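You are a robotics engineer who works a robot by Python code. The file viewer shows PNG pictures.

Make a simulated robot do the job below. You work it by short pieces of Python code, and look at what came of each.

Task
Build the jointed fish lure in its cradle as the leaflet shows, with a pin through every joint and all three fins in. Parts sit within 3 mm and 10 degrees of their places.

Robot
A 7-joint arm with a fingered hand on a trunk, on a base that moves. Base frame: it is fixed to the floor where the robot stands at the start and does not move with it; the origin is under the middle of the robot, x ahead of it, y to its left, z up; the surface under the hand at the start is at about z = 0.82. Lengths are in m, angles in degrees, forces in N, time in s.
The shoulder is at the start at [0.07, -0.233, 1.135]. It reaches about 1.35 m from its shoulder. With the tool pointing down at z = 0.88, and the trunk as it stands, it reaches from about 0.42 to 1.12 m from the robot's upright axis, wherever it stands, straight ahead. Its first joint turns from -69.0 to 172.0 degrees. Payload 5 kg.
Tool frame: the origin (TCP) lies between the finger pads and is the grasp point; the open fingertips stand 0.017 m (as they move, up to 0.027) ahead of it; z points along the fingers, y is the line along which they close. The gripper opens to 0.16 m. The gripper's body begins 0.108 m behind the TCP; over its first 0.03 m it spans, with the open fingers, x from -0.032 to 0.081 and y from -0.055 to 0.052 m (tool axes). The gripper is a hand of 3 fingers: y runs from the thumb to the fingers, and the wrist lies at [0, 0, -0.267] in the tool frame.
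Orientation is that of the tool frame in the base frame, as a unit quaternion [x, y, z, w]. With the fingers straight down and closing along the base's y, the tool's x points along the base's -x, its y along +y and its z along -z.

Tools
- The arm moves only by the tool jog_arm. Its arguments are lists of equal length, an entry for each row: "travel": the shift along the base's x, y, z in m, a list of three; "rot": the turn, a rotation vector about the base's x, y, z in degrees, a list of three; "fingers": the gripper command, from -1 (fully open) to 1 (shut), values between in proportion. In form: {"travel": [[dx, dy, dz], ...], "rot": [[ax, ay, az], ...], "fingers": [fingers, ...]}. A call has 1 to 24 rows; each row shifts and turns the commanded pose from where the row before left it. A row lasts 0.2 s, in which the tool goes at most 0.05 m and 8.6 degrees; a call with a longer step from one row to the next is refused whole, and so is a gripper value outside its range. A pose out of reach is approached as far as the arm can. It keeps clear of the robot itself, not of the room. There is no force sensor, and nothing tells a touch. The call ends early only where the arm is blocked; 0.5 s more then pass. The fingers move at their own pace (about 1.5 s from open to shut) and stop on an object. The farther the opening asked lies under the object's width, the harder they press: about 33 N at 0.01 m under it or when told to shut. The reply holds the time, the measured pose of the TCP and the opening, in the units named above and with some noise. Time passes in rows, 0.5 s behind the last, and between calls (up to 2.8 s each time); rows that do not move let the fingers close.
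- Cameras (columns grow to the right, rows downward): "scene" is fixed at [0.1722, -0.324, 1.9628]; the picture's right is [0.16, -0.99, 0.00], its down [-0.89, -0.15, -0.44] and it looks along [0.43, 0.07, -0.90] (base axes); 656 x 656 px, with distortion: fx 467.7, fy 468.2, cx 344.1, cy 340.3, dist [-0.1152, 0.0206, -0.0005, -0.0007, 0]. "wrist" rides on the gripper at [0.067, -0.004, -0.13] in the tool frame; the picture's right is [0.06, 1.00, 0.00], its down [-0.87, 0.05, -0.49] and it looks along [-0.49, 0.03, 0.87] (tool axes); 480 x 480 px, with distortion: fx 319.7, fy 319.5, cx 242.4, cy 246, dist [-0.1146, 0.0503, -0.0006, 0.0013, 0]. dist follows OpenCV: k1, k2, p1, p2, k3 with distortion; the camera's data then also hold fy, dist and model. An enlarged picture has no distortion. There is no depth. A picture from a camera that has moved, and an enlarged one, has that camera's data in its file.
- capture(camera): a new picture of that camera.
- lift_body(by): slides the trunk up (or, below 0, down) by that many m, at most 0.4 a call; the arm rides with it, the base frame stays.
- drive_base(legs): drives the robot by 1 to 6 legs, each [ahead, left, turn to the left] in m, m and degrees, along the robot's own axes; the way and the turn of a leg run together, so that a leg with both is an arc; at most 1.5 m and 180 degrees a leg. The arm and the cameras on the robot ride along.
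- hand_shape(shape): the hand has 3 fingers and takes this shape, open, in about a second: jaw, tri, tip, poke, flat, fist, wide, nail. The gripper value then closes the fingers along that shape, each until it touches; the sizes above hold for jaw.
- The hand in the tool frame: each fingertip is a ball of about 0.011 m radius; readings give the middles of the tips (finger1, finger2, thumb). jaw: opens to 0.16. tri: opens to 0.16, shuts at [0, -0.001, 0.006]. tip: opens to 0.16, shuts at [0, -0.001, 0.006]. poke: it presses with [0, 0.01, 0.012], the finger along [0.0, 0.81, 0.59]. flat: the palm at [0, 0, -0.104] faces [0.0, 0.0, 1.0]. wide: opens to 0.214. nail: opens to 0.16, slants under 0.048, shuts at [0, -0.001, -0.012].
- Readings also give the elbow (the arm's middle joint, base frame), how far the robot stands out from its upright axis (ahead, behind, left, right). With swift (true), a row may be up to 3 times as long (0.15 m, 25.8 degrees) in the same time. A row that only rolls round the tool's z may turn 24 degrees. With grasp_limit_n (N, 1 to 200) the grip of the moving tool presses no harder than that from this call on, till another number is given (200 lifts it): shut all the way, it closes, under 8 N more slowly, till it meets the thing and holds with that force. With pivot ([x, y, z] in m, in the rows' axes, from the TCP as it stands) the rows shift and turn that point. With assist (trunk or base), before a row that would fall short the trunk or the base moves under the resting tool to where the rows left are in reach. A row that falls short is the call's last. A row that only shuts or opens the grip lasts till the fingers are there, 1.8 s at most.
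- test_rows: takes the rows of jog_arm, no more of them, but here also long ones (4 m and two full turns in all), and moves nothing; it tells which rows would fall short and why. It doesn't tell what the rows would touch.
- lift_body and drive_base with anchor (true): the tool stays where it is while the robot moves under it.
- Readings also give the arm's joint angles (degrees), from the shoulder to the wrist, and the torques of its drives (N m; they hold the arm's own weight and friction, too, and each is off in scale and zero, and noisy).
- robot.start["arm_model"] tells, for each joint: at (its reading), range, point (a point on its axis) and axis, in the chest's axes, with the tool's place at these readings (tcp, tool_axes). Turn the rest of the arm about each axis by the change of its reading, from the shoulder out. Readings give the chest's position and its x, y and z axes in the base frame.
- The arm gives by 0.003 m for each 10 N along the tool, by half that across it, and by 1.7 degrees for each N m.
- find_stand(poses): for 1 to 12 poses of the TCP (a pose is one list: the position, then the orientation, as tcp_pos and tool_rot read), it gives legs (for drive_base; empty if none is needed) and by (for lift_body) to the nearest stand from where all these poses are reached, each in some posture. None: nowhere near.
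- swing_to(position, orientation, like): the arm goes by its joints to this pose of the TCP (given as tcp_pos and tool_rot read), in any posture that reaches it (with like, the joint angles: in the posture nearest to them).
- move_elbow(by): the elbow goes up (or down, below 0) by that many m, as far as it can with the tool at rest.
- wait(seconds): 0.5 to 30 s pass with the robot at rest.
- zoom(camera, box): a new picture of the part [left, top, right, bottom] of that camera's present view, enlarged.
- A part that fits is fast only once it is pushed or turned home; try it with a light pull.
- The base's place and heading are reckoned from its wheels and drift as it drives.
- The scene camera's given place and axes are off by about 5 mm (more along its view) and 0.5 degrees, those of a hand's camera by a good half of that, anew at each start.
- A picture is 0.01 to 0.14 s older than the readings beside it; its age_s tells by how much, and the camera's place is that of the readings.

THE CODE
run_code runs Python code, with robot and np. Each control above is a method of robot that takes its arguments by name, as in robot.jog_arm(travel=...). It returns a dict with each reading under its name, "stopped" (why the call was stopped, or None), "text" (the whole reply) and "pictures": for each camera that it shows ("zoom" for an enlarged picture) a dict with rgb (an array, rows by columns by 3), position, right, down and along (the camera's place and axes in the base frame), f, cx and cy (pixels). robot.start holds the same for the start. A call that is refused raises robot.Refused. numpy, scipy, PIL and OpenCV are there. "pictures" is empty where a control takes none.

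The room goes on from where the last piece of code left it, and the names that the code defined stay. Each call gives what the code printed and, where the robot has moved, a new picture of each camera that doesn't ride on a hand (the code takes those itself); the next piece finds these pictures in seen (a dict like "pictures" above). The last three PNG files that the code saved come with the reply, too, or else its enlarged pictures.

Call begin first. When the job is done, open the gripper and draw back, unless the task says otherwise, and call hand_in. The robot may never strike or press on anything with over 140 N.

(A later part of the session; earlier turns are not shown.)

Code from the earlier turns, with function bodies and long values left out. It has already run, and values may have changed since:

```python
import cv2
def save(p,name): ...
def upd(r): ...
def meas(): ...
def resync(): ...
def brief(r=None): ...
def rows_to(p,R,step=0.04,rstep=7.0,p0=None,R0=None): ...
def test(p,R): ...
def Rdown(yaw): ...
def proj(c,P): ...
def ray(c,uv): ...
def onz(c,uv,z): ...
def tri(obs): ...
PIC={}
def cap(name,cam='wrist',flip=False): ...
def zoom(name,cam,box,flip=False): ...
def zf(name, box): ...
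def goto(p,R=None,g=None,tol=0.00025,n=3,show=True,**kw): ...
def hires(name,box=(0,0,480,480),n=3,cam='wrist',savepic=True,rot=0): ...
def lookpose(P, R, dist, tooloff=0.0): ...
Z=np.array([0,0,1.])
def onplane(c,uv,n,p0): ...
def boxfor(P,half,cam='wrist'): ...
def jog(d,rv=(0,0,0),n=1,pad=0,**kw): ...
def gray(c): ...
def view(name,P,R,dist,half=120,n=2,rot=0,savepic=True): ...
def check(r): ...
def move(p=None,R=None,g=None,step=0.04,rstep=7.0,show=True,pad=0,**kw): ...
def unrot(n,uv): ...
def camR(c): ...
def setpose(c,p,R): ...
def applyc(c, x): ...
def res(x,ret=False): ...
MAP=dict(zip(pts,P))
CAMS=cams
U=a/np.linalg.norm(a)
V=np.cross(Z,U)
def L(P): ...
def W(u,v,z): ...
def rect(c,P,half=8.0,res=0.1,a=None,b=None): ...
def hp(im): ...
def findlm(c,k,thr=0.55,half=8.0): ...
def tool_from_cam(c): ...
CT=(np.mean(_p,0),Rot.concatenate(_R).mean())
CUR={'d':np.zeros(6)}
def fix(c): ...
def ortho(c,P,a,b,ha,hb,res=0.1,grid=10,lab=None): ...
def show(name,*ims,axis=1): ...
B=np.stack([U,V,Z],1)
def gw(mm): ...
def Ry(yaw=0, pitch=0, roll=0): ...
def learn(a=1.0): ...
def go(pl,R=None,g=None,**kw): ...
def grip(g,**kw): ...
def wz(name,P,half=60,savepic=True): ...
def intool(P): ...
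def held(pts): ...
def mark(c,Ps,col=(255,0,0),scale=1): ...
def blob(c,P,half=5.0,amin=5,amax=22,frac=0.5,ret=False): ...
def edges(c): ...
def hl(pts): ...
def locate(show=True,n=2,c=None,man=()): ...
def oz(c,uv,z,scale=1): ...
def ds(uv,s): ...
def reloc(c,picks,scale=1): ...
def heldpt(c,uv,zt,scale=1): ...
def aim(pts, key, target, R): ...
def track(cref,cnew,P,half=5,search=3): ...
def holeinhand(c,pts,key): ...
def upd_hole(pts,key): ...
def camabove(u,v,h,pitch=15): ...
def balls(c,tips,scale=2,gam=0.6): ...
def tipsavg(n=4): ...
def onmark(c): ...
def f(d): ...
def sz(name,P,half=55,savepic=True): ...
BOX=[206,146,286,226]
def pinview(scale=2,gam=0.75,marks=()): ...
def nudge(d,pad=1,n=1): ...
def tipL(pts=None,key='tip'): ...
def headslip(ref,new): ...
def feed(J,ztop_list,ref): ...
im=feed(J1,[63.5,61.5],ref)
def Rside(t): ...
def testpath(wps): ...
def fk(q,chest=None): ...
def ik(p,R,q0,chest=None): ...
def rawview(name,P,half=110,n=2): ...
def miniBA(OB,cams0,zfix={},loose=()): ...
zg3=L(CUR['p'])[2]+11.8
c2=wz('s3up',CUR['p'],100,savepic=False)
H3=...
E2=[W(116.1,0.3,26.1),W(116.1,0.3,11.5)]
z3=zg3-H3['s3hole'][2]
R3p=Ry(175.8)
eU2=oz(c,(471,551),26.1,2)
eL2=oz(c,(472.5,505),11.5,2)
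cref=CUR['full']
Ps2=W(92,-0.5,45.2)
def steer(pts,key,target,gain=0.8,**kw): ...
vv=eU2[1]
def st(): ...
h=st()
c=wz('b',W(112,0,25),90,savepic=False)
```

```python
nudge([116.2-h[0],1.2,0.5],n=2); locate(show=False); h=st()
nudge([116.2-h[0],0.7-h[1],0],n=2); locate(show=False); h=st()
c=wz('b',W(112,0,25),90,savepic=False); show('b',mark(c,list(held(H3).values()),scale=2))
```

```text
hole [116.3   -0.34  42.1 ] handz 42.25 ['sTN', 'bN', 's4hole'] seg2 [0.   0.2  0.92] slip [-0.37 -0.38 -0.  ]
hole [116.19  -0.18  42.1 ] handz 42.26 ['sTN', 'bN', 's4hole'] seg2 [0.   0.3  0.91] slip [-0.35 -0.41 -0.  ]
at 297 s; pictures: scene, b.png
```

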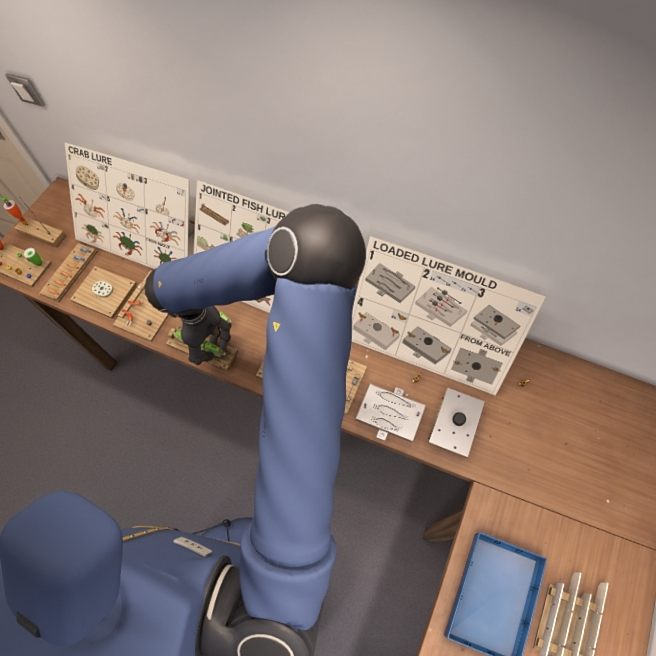

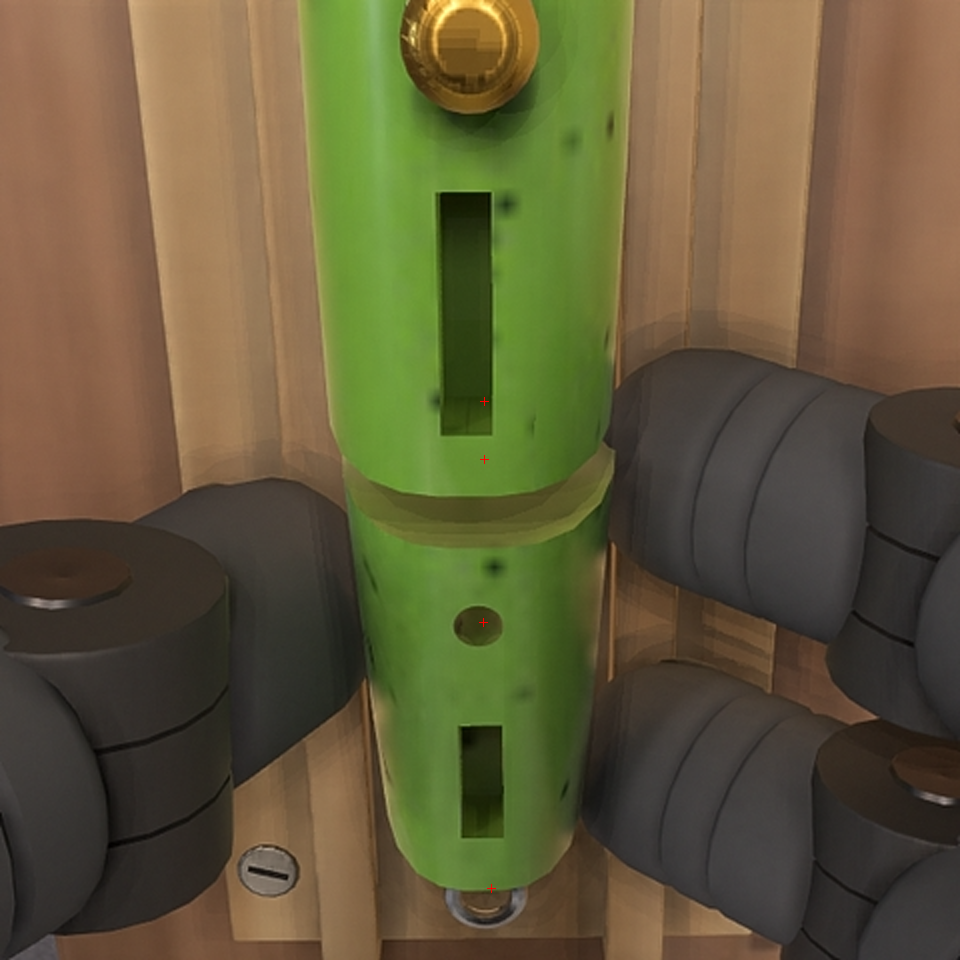

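```python
nudge([0,0.7,0.2],n=1); locate(show=False); h=st()
if h[1]<0.5:
    nudge([116.2-h[0],0.6,0.0],n=1); locate(show=False); h=st()
c=wz('b',W(112,0,25),90,savepic=False); show('b',mark(c,[W(u,0,z) for u,z in ((74,54),(84,46),(100.5,44.3),(116,42.1),(138,37))],scale=2))
```

```text
hole [115.6    0.94  42.1 ] handz 42.26 ['sTN', 'bN', 's4hole'] seg2 [0.   0.8  0.73] slip [-0.33 -0.46 -0.  ]
at 297 s; pictures: scene, b.png
```

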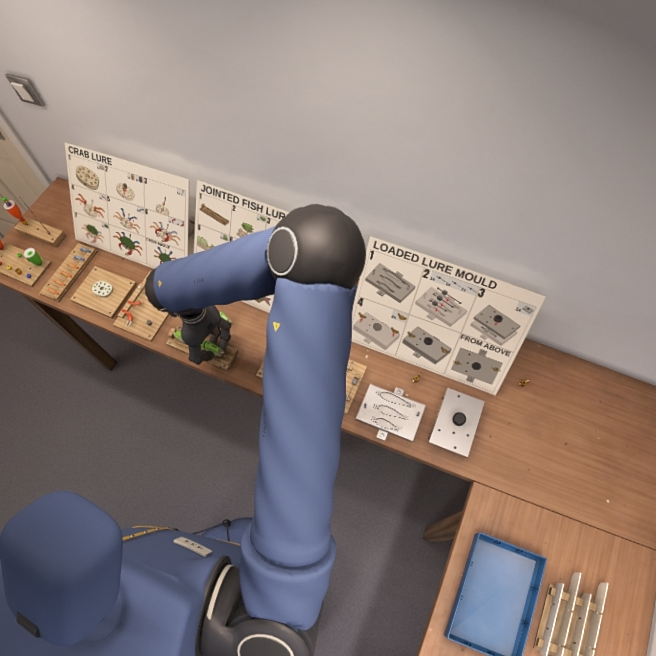

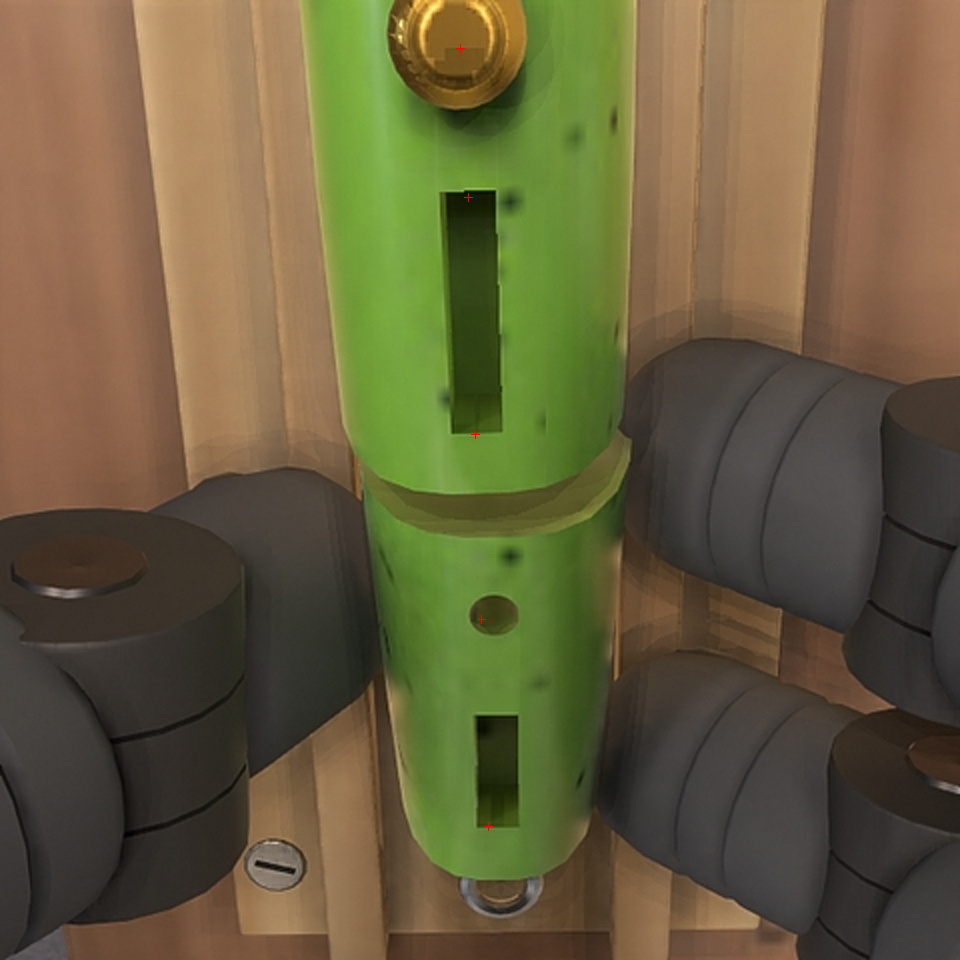

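```python
for i in range(4):
    if abs(h[1]-0.15)<0.3 and abs(h[0]-116.05)<0.35: break
    nudge([116.05-h[0],0.15-h[1],0.0],n=1); locate(show=False); h=st()
grip(gw(34)); locate(); print(L(blob(CUR['full'],W(116,0,42.1),ret=True)[0]))
nudge([0,0,20],n=3); nudge([0,0,45],n=3); locate(); learn()
Rp=Ry(175.8,10); pl=np.array([116,0,205])-(Rp.apply(CT[0])*1e3)@B; print(pl)
go(pl,Rp); locate(); print('cam',L(CUR['full']['position']))
c=wz('b',W(116,0,40),40,savepic=False); print(L(blob(c,W(116,0,42.1),ret=True)[0]))
im=ortho(c,W(116,0,42.1),U,V,15,15,0.04,grid=0); c2=wz('c',W(116,0,40),100,savepic=False)
show('b',np.clip((im/255.)**0.6*255,0,255).astype(np.uint8),cv2.resize(c2['rgb'],None,fx=1.5,fy=1.5))
```

```text
hole [116.08   0.86  42.1 ] handz 42.26 ['sTN', 'bN', 's4hole'] seg2 [-0.1   0.8   0.76] slip [-0.21 -0.42 -0.  ]
hole [116.11   0.75  42.1 ] handz 42.52 ['sTN', 'bN', 's4hole'] seg2 [-0.1   0.7   0.75] slip [-0.07 -0.18 -0.  ]
hole [116.14   0.71  42.1 ] handz 42.62 ['sTN', 'bN', 's4hole'] seg2 [0.   0.8  0.75] slip [-0.03 -0.07 -0.  ]
hole [116.38  -0.17  42.1 ] handz 42.64 ['sTN', 'bN', 's4hole'] seg2 [0.   0.7  0.75] slip [0.01 0.04 0.  ]
w 0.034 [[15.2, 27.2, 5.3], [-15.5, 28.9, 6.4], [0.0, -29.0, 5.3]]
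loc [126.98   0.62  24.7 ] read [126.1   0.1  24.8] cmd [124.6  -1.8  24.9] rot [  0.53  -0.3  175.8 ] ['sTN', 'bN', 's4hole'] 12 res 1.4
[116.4359  -1.0983  42.1   ]
loc [126.25   1.03  89.27] read [124.8  -0.3  88.6] cmd [124.6  -1.8  89.9] rot [  0.43  -0.35 175.8 ] ['sTF', 'sTN', 'bN', 's4hole'] 17 res 1.0
[203.0985  -2.6287  89.0966]
loc [202.31  -2.88  89.54] read [201.8  -3.7  89.2] cmd [201.5  -5.4  89.7] rot [-14.86   0.18 175.27] ['sTF', 'sTN', 'bN'] 8 res 1.6
cam [115.8153  -0.9186 205.9105]
Traceback (most recent call last):
  File "code75", line 8, in <module>
    c=wz('b',W(116,0,40),40,savepic=False); print(L(blob(c,W(116,0,42.1),ret=True)[0]))
                                                    ~~~~~~~~~~~~~~~~~~~~~~~~~~~~~~^^^
TypeError: 'NoneType' object is not subscriptable
at 305 s; pictures: scene, 818_zoom.png, 819_zoom.png, 820_zoom.png
```

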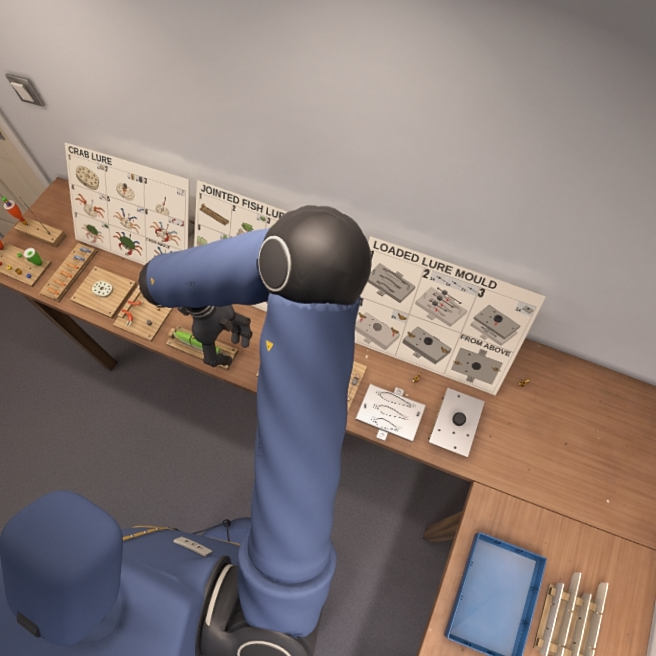

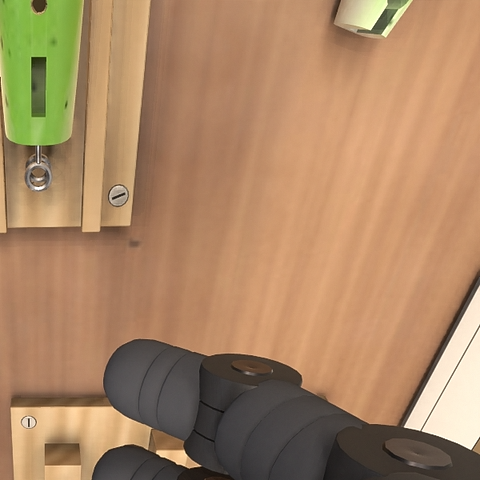

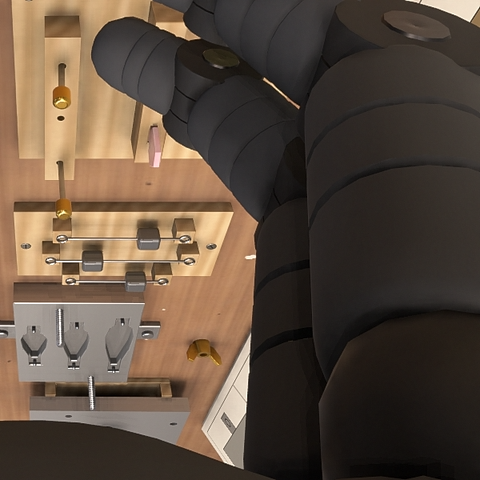

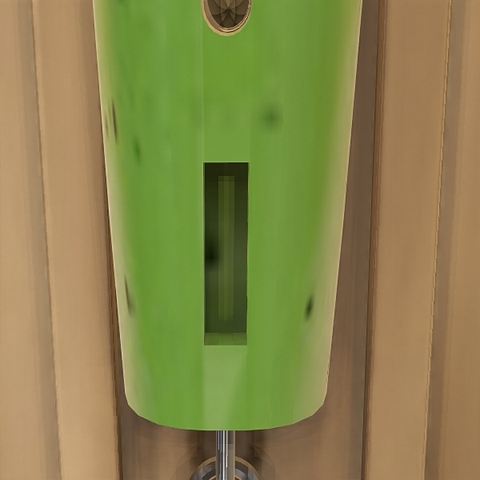

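```python
go((180,0,120),Ry(175)); go((150,0,120),Ry(85)); go((110,0,110),Ry(0)); locate(); learn()
pl,Rp=camabove(116,-0.5,215,-15)
go(pl,Rp); locate(); learn(); go(pl,Rp); locate(); print('cam',L(CUR['full']['position']))
c=wz('b',W(116,0,40),40,savepic=False); print(L(blob(c,W(116,0,42.1),ret=True)[0]))
im=ortho(c,W(116,0,42.1),U,V,15,15,0.04,grid=0); c2=wz('c',W(116,0,40),110,savepic=False)
show('b',np.clip((im/255.)**0.6*255,0,255).astype(np.uint8),mark(c2,[W(u,0,z) for u,z in ((74,54),(84,46),(100.5,44.3),(116,42.1),(138,37),(155.7,20.6))],scale=1.5))
```

```text
loc [109.71  -1.01 109.62] read [108.4  -0.5 109.9] cmd [108.4  -2.8 110.6] rot [ 0.22 -0.08  0.23] ['sHF', 'sHN', 'sTF', 'sTN', 'xS', 's4hole'] 22 res 0.6
loc [85.83 -5.07 73.05] read [85.3 -5.4 74.2] cmd [84.8 -6.1 74.2] rot [ -0.01 -14.98   0.22] ['sHF', 'sHN', 'sTF', 'sTN', 'xS', 's4hole'] 20 res 0.6
loc [85.72 -4.08 73.12] read [84.7 -4.1 71.9] cmd [85.  -5.2 74.3] rot [ -0.12 -14.96  -0.25] ['sHF', 'sHN', 'sTF', 'sTN', 'xS', 's4hole'] 20 res 0.7
cam [115.749   -0.2471 214.9351]
[116.1991  -1.0286  42.1   ]
at 314 s; pictures: scene, b.png
```

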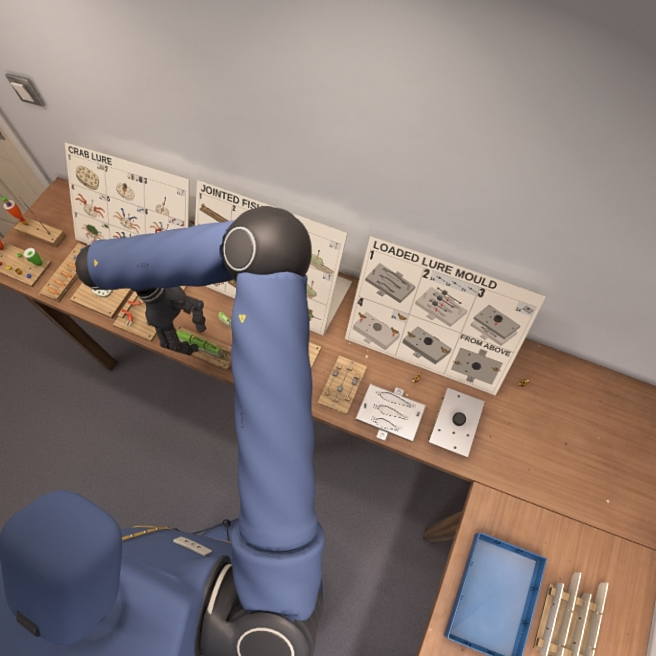

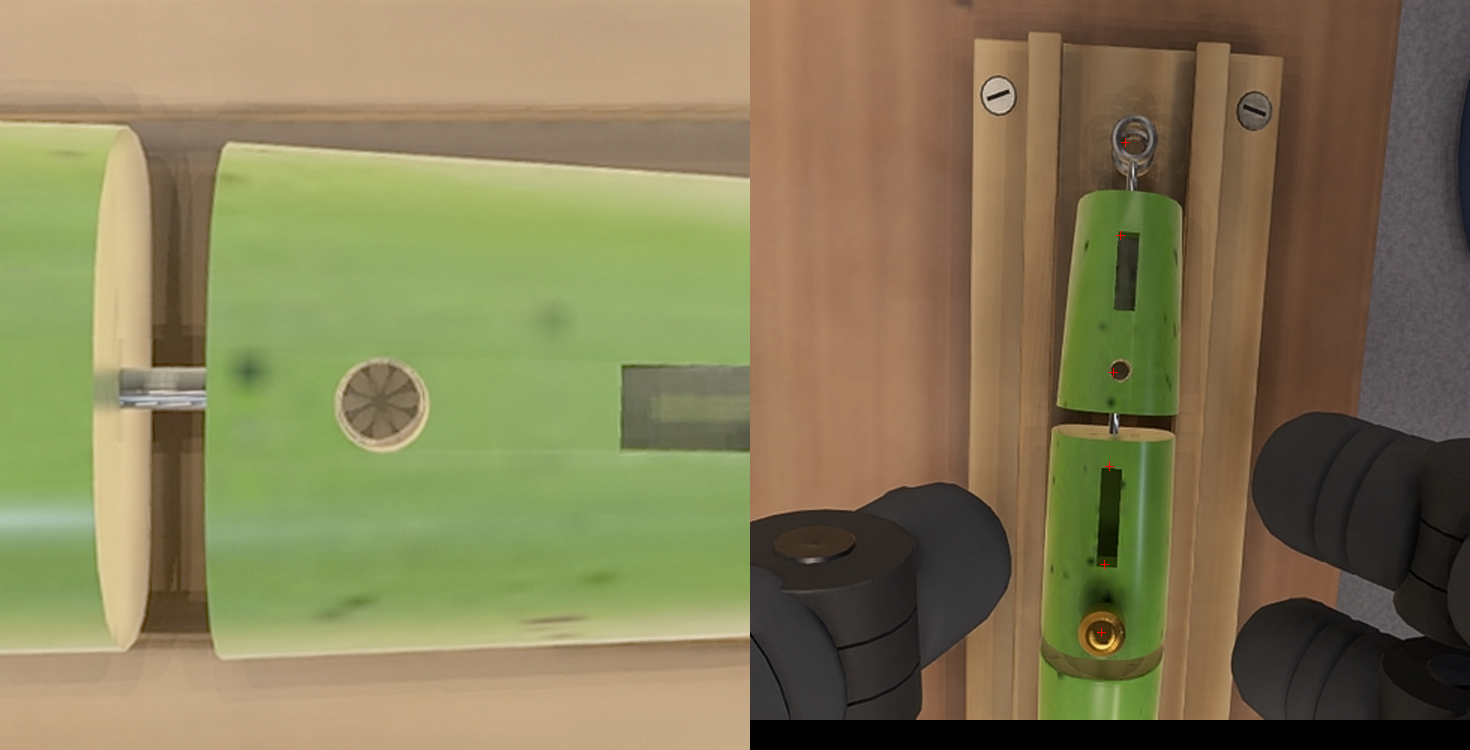

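```python
J2=np.array([116.2,-1.03,42.1])
go((110,0,110),Ry(0)); grip(gw(14))
MAP['hL']=MAP['hL']; BL={'s4hole','hL'}
def pin_pre(key):
    t=L(MAP[key]); tgt=np.array([t[0]-7.6,t[1]-0.3,t[2]+0.7])
    go(tgt+[0,0,45],Ry(0)); locate(); learn()
    go(tgt+[0,0,14],step=0.008); locate(); learn()
    c=wz('b',MAP[key],60,savepic=False); return tgt,c
tgt,c=pin_pre('pM'); show('b',mark(c,[MAP[k] for k in ('pM','hM','hL')],scale=1.5))
```

```text
w 0.0143 [[15.5, 17.9, 6.1], [-14.2, 17.2, 5.9], [0.1, -18.8, 4.7]]
loc [351.4    8.75  92.73] read [351.5   8.5  92.4] cmd [351.2   7.9  92.6] rot [-0.18 -0.26 -0.31] ['bN', 'bF', 's4hole', 'hL'] 24 res 0.6
loc [353.43   8.99  60.33] read [353.2   9.8  59.6] cmd [352.    8.1  60.4] rot [ 0.09 -0.14  0.18] ['bN', 'bF', 's4hole', 'hL'] 19 res 0.6
at 320 s; pictures: scene, b.png
```

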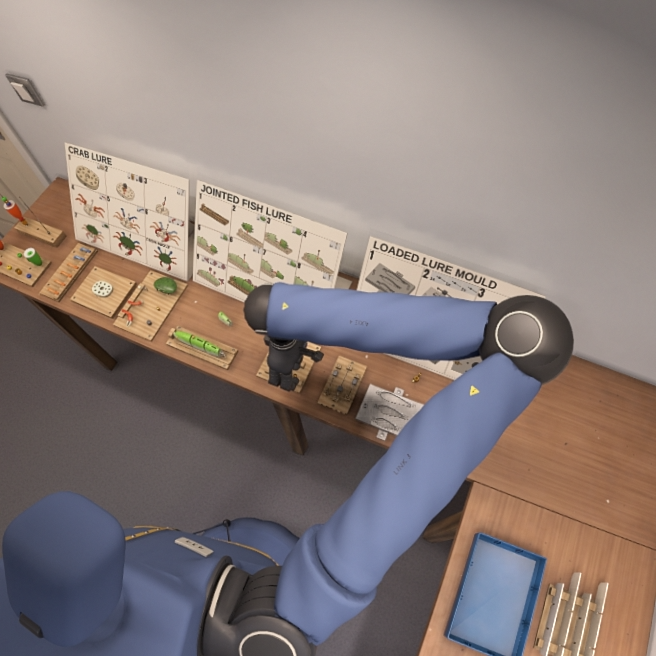

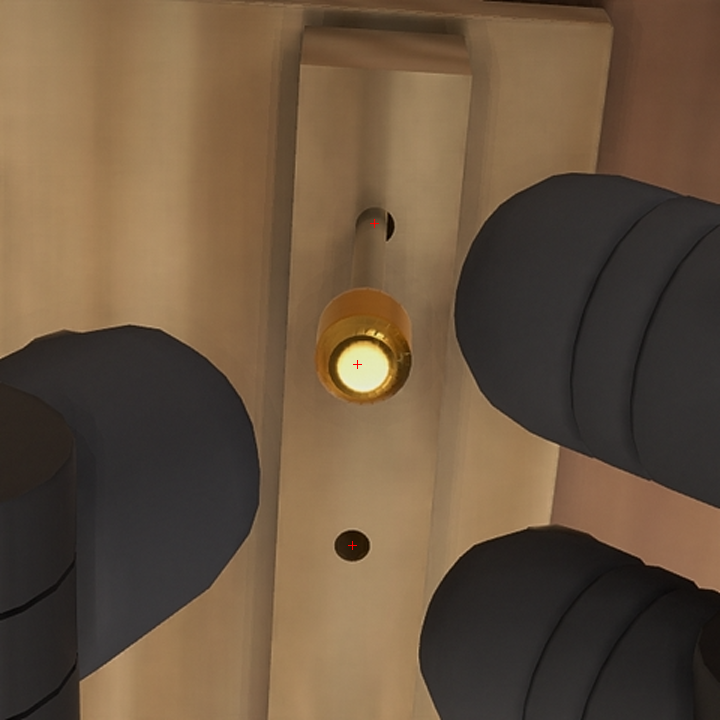

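```python
t=oz(c,(363,367),45.79,1.5); print(t); MAP['pM']=W(*t)
def pin_grab(key):
    t=L(MAP[key]); tgt=np.array([t[0]-7.6,t[1]-0.3,t[2]+0.7])
    go(tgt+[0,0,4],step=0.004); locate(); learn(0.7)
    go(tgt,step=0.002); locate()
    for i in range(3):
        e=tgt-L(CUR['p'])
        if np.abs(e).max()<0.5: break
        nudge(e); locate()
    print('top in tool',intool(MAP[key]))
    pre=pinview(1.5) if False else None
    grip(1.0,grasp_limit_n=4); locate()
    c=fix(robot.zoom(camera='wrist',box=BOX)['pictures']['zoom']); zt=intool(MAP[key])[2]
    return c,zt
c,ztp=pin_grab('pM'); a=balls(c,[],1.5,0.75)
jog([0,0,0.006],n=3,pad=1); jog([0,0,0.024],n=6,pad=1); locate()
c=fix(robot.zoom(camera='wrist',box=BOX)['pictures']['zoom']); show('b',a,balls(c,[],1.5,0.75)); print(ztp)
```

```text
[359.61   8.72  45.79]
loc [352.24   8.48  50.41] read [351.1   6.7  49. ] cmd [350.6   7.5  50.5] rot [ 0.14 -0.1   0.19] ['bN', 'bF', 's4hole', 'hL'] 17 res 0.6
loc [351.72   7.84  46.61] read [352.6   6.6  45.2] cmd [350.4   7.5  46.6] rot [ 0.06 -0.01 -0.33] ['sTF', 'bN', 'bF', 's4hole', 'hL'] 15 res 2.3
loc [352.32   9.    46.25] read [351.    9.4  46.7] cmd [350.7   8.   46.5] rot [ 0.07 -0.06 -0.32] ['sTF', 'bN', 'bF', 's4hole', 'hL'] 16 res 2.2
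loc [351.52   8.4   46.05] read [349.9   8.   44.5] cmd [350.4   7.5  46.7] rot [ 0.07 -0.06 -0.32] ['bN', 'bF', 's4hole', 'hL'] 16 res 0.5
top in tool [ 8.0884 -0.3676  0.265 ]
w 0.0007 [[15.2, 11.0, 7.4], [-15.0, 7.2, 4.9], [-0.3, -11.6, 4.1]]
loc [351.78   8.39  46.56] read [351.7   7.6  45.7] cmd [350.4   7.5  46.7] rot [-0.   -0.01 -0.28] ['bN', 'bF', 's4hole'] 16 res 0.4
loc [351.77   7.94  77.22] read [351.1   7.9  77. ] cmd [350.4   7.5  76.7] rot [ 0.11  0.02 -0.29] ['sTF', 'bN', 'bF', 's4hole'] 24 res 1.9
0.7670551870864748
at 328 s; pictures: scene, b.png
```

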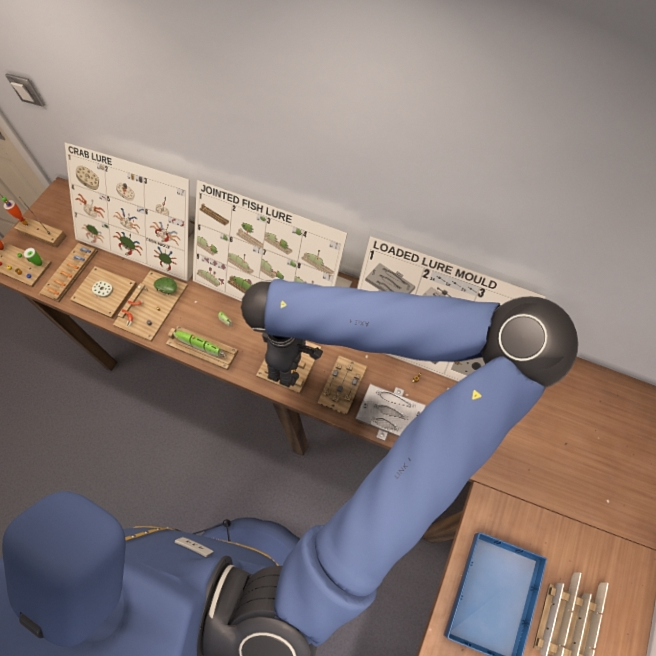

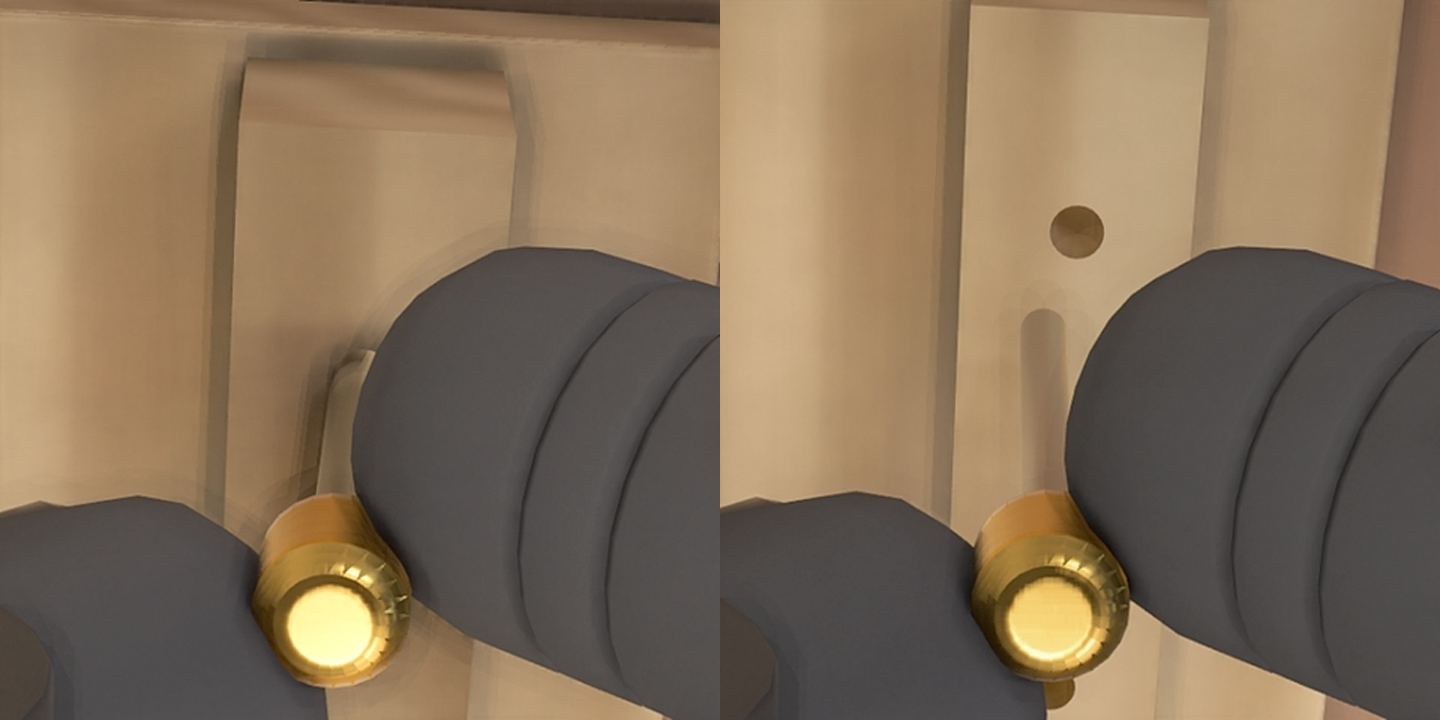

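```python
BL={'s4hole'}
learn(); go((352,8,112),Ry(0),step=0.01); go((109,-1,108),Ry(0),step=0.025); locate(); learn(); r=upd(robot.wait(seconds=2)); locate()
c=fix(robot.zoom(camera='wrist',box=BOX)['pictures']['zoom']); PIC['pv']=c
cs=sz('s',CUR['p']-Z*0.04,16,savepic=False); show('b',balls(c,[],2,0.75),cs['rgb']); print(L(blob(c,W(*J2),ret=True)[0]))
```

```text
loc [109.98  -0.05 106.75] read [108.3   0.  106.6] cmd [107.6  -1.5 107.5] rot [-0.06  0.09  0.23] ['sHF', 'sHN', 'sTF', 'sTN', 'xS', 's4hole'] 13 res 0.6
loc [109.4   -0.17 106.57] read [108.4  -0.2 107.1] cmd [107.6  -1.5 107.5] rot [-0.04  0.14  0.25] ['sHF', 'sHN', 'sTF', 'sTN', 'xS', 's4hole'] 13 res 0.6
[116.3571  -1.2978  42.1   ]
at 333 s; pictures: scene, b.png
```

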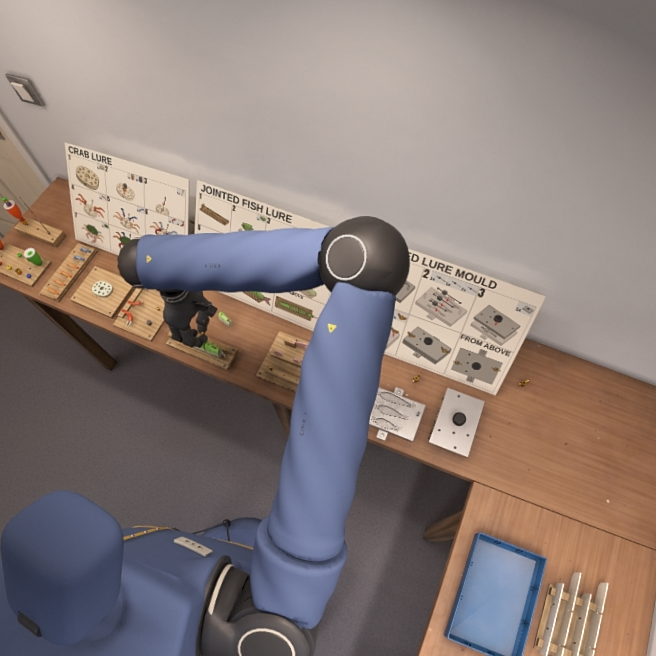

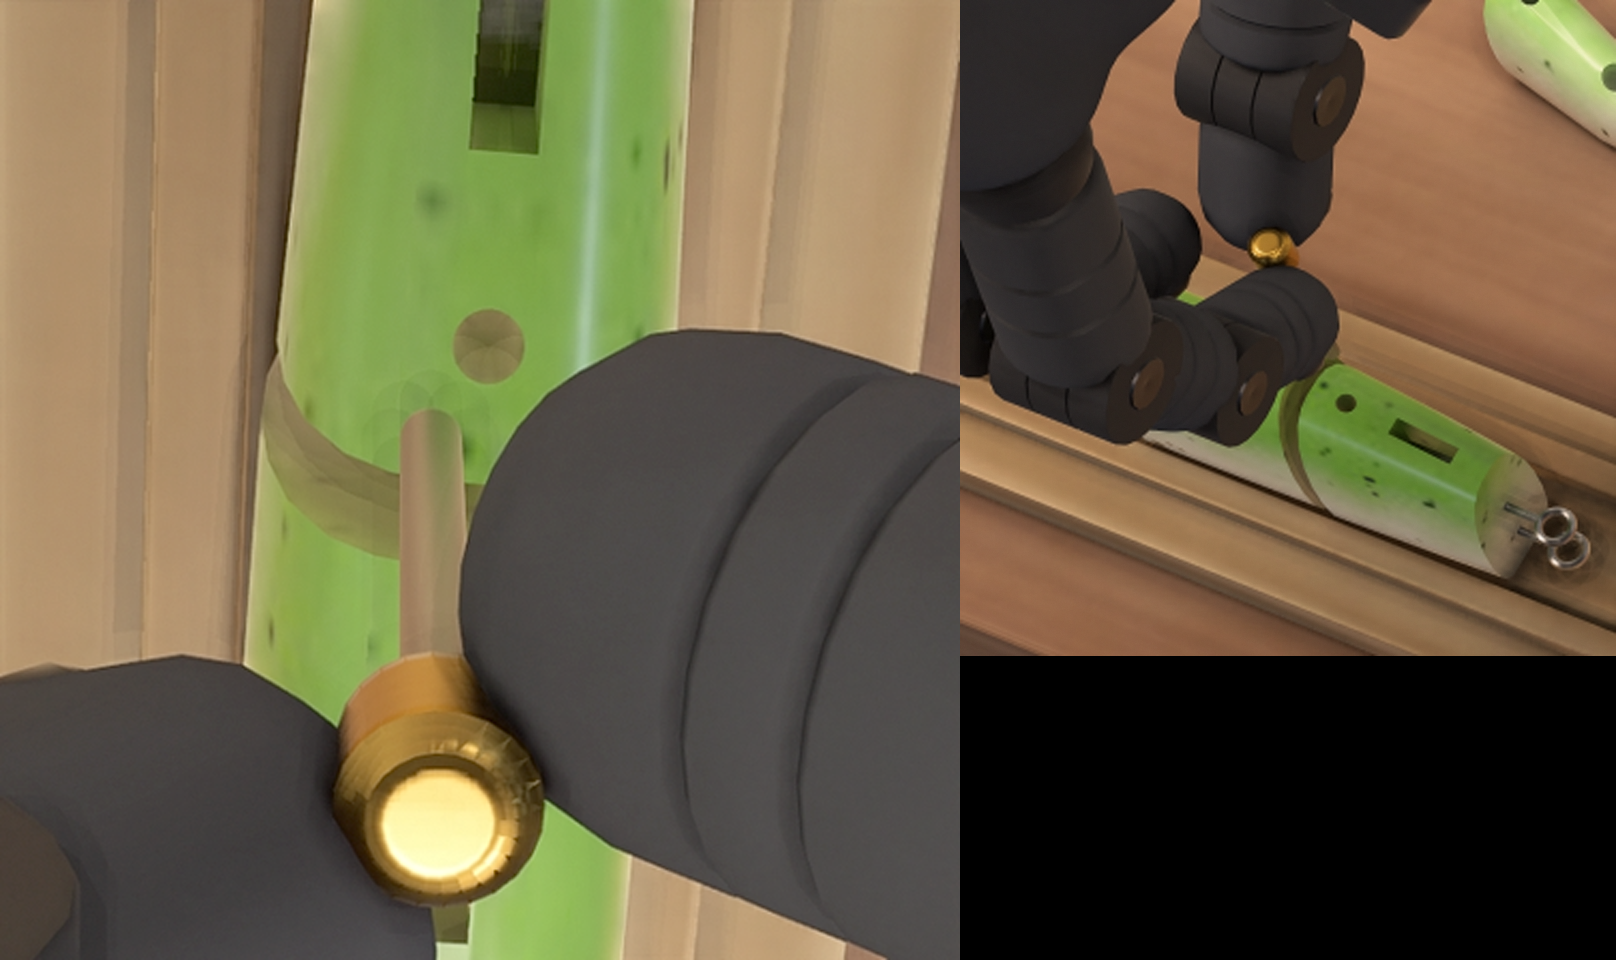

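```python
c=PIC['pv']; PN={'top':heldpt(c,(438,823),0.75,2),'tip':heldpt(c,(431,438),0.75+46.9,2)}; print(PN)
J2=np.array([116.3,-1.2,42.1])
def approach(J):
    go(aim(PN,'tip',J+[0,0,7],Ry(0)),Ry(0),step=0.004); locate(); learn(0.7); hl(PN)
    nudge(J+[0,0,3.5]-tipL(),n=3); locate(); hl(PN)
    nudge((J+[0,0,1.5]-tipL())*[0.7,0.7,1],n=2); locate(); hl(PN)
    return pinview(marks=[W(*J)])
show('b',approach(J2))
```

```text
{'top': array([ 8.0304, -1.1994,  0.75  ]), 'tip': array([ 7.4801, -1.782 , 47.65  ])}
loc [107.91  -3.41  97.46] read [107.2  -4.3  97.2] cmd [106.4  -4.4  97.5] rot [-0.13  0.09 -0.24] ['sHF', 'sHN', 'sTF', 'sTN', 'xS', 's4hole'] 14 res 1.1
{'top': array([115.95,  -2.24,  96.7 ]), 'tip': array([115.32,  -1.77,  49.8 ])}
loc [109.25  -3.02  92.84] read [108.9  -3.   92.7] cmd [107.4  -3.8  93.3] rot [-0.12  0.13 -0.25] ['sHF', 'sHN', 'sTF', 'sTN', 'xS', 's4hole'] 14 res 0.9
{'top': array([117.28,  -1.86,  92.07]), 'tip': array([116.63,  -1.37,  45.17])}
loc [109.25  -2.23  91.19] read [108.5  -2.2  91.4] cmd [107.2  -3.7  91.7] rot [-0.09  0.19 -0.24] ['sHF', 'sHN', 'sTF', 'sTN', 'xS', 's4hole'] 14 res 0.9
{'top': array([117.29,  -1.07,  90.41]), 'tip': array([116.58,  -0.56,  43.51])}
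at 336 s; pictures: scene, b.png
```

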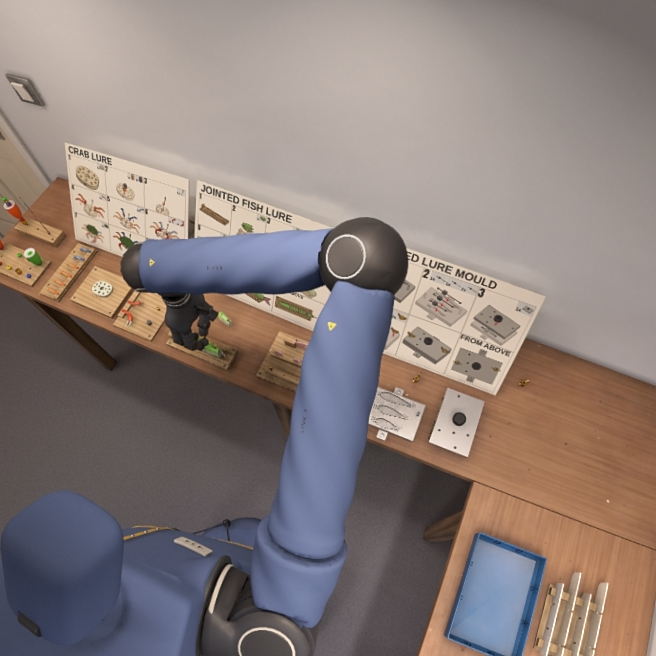

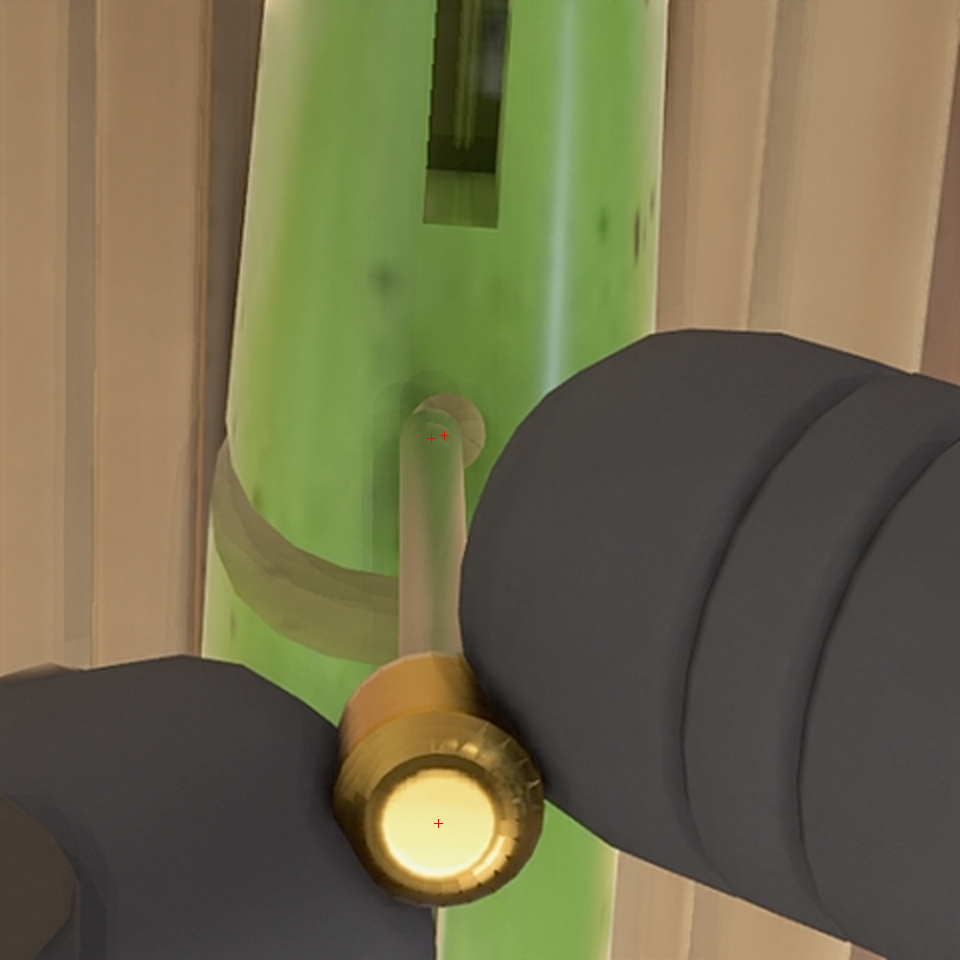

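```python
J2=oz(PIC['pv'],(448,431),42.1,2); print(J2)
def centre(J,tol=0.3,n=5):
    for i in range(n):
        e=(J-tipL())*[1,1,0]
        if np.abs(e).max()<tol: break
        nudge(e*0.8); locate(show=False); print(tipL().round(2))
centre(J2); show('b',pinview(1.5,marks=[W(*J2)]))
```

```text
[116.51  -1.38  42.1 ]
[116.03  -2.07  43.53]
[115.89  -1.23  43.46]
[117.11  -0.92  43.45]
[116.19  -1.5   43.35]
[117.24  -1.14  43.28]
at 339 s; pictures: scene, b.png
```

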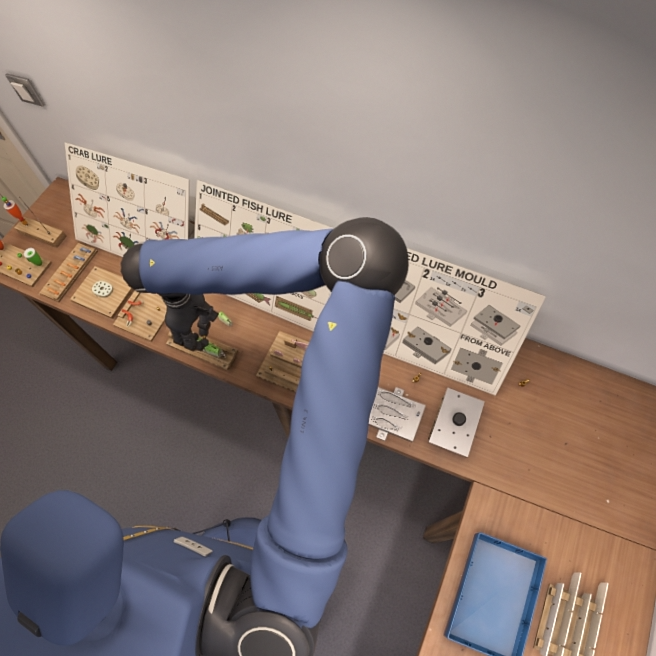

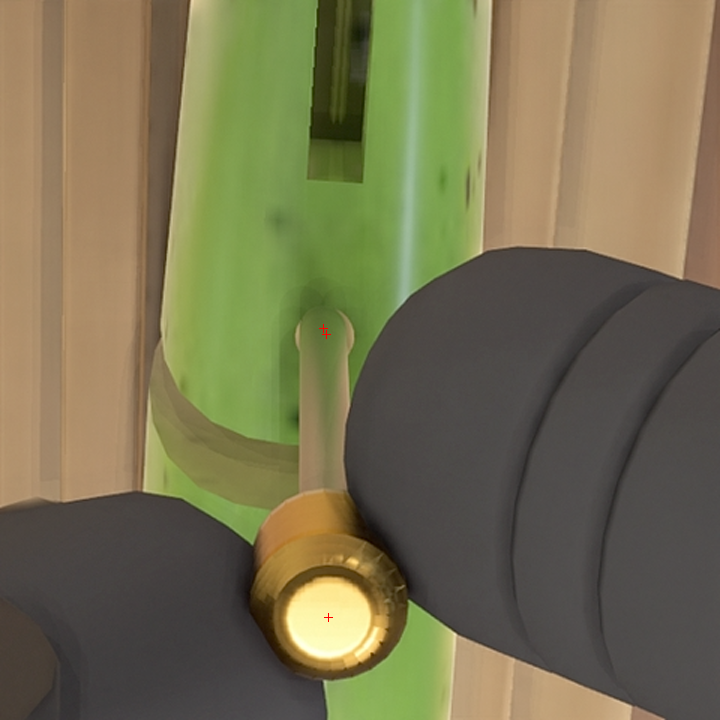

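```python
ref=PIC['pv']
nudge([-0.4,-0.1,-1.2],n=2); locate(show=False); pinview(); print(tipL().round(2),headslip(ref,PIC['pv']))
nudge(((J2-tipL())*[0.4,0.4,0])+[0,0,-2.5],n=3); locate(show=False); im=pinview(1.5,marks=[W(*J2)]); print(tipL().round(2),headslip(ref,PIC['pv'])); show('b',im)
```

```text
[116.43  -1.63  43.34] [0. 0. 1.]
[116.61  -0.92  40.17] [0. 0. 1.]
at 341 s; pictures: scene, b.png
```

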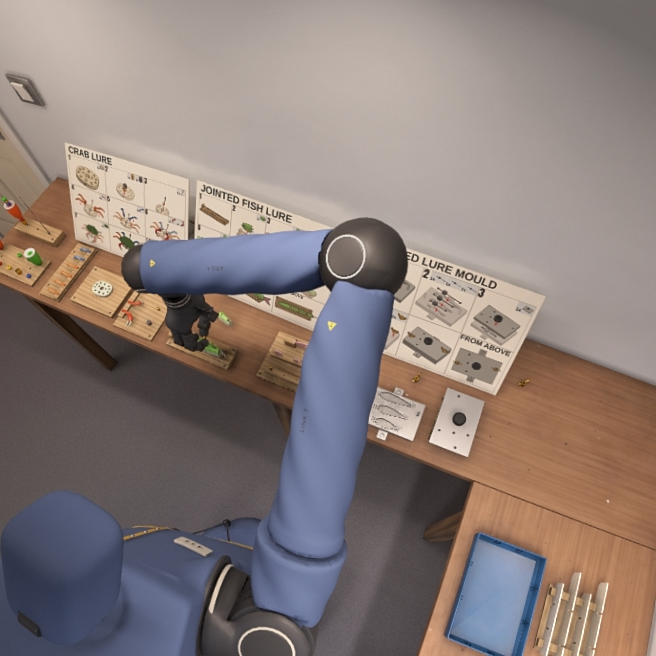

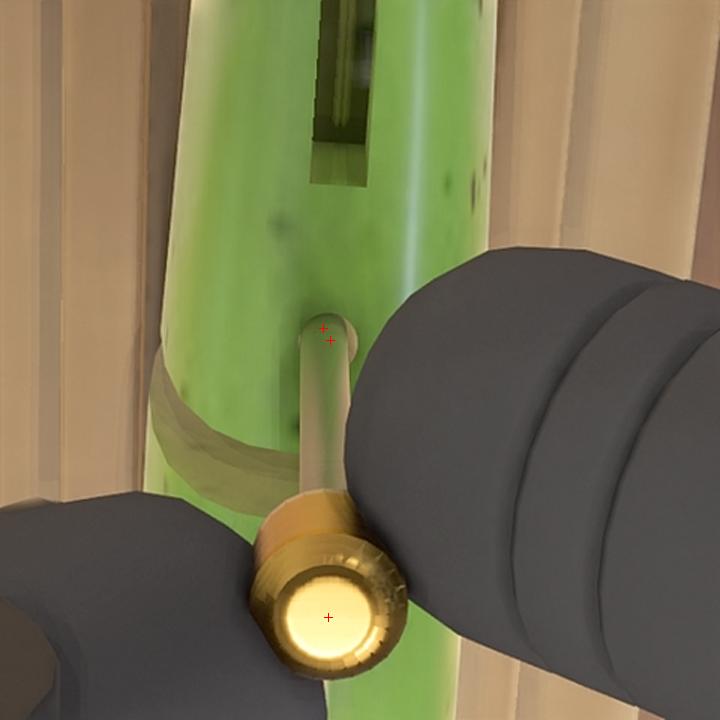

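```python
Jf=np.array([116.4,-1.1,42.1])
im=feed(Jf,[84,79,73,67,63,60.7],ref)
print(tipL(PN,'top'))
if tipL(PN,'top')[2]<61.8:
    grip(gw(22)); locate(); im2=pinview(1.5,marks=[W(Jf[0],Jf[1],50.3)]); cs=sz('s',W(116,0,42),25,savepic=False)
    show('b',im2,mark(cs,[W(Jf[0],Jf[1],50.3)]))
else: show('b',im)
```

```text
top [116.67  -1.92  83.63] slip [0. 0. 1.]
top [116.28  -0.71  79.61] slip [-0.08  0.    0.99]
top [116.53  -1.52  72.52] slip [0.   0.   0.97]
top [116.62  -1.29  67.33] slip [0.   0.   0.94]
top [116.72  -1.31  63.55] slip [-0.08  0.    0.94]
top [115.68  -1.31  60.15] slip [0.   0.08 0.95]
[115.6784  -1.3092  60.1514]
w 0.0221 [[14.8, 21.6, 7.3], [-14.2, 20.1, 6.1], [0.8, -22.5, 5.6]]
loc [107.74  -2.5   61.06] read [107.6  -2.   61.3] cmd [106.1  -3.   61. ] rot [-0.09  0.16 -0.26] ['sHF', 'sHN', 'sTF', 'sTN', 'xS', 's4hole'] 18 res 0.7
at 348 s; pictures: scene, b.png
```

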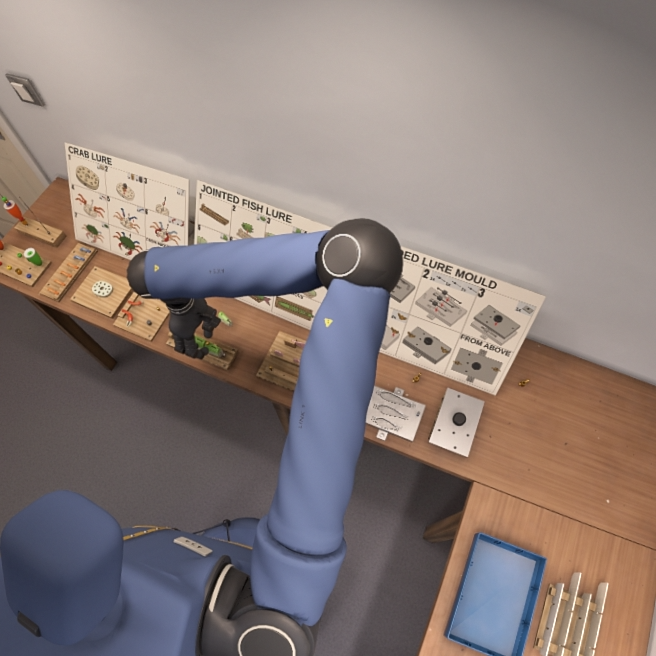

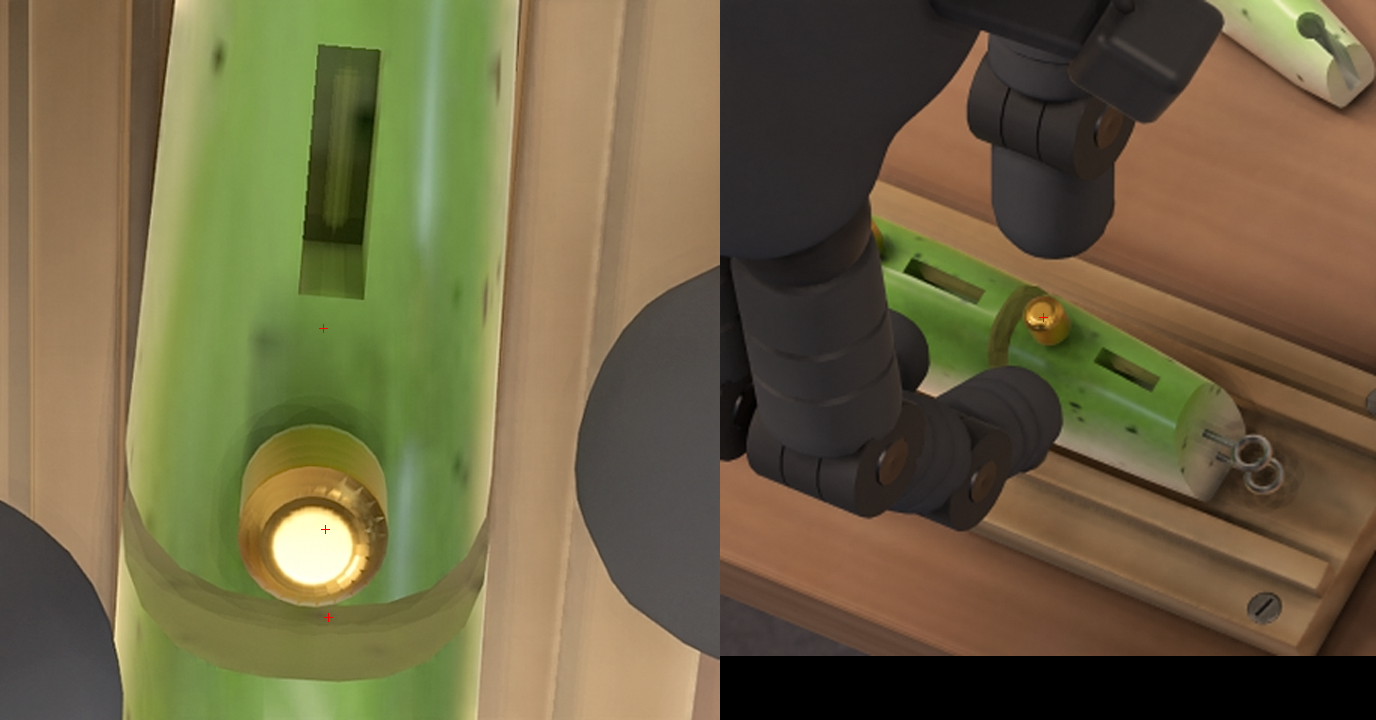

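```python
nudge([0,0,25],n=4); grip(gw(34)); go((150,0,80),Ry(0)); locate(); learn(); ca=wz('e3a',W(150,0,20),60,savepic=False)
go((135,60,80),Ry(-17.8)); go((125,89,62),Ry(-17.8)); locate(); learn(); cb=wz('t_a',W(105,96,10),70,savepic=False)
show('b',mark(ca,[W(155.9,-1.6,20.6)],scale=1.5),mark(cb,[MAP['s4hole'],MAP['s4key']],scale=1.5))
d4=(MAP['s4key']-MAP['s4hole'])*[1,1,0]; d4/=np.linalg.norm(d4)
show('a',ortho(CAMS['C4'],MAP['s4hole']+d4*0.012-Z*0.015,d4,Z,28,24,0.08,grid=5,lab=(12,17)),ortho(CAMS['C3'],MAP['s4hole']-d4*0.007-Z*0.015,np.cross(Z,d4),Z,16,24,0.08,grid=5,lab=(0,17)))
```

```text
w 0.0335 [[15.1, 28.5, 7.0], [-14.6, 26.9, 5.5], [1.1, -28.8, 4.7]]
loc [150.45  -0.42  80.45] read [149.4  -1.4  78.8] cmd [148.3  -1.1  80.2] rot [-0.13  0.29 -0.26] ['sHF', 'sHN', 'sTF', 'sTN', 'xS'] 19 res 0.8
loc [124.88  88.51  61.26] read [125.   88.5  60.7] cmd [122.8  88.3  61.8] rot [ -0.1   -0.18 -17.49] ['sTF', 'sTN', 's4hole'] 7 res 1.0
at 353 s; pictures: scene, b.png, a.png
```

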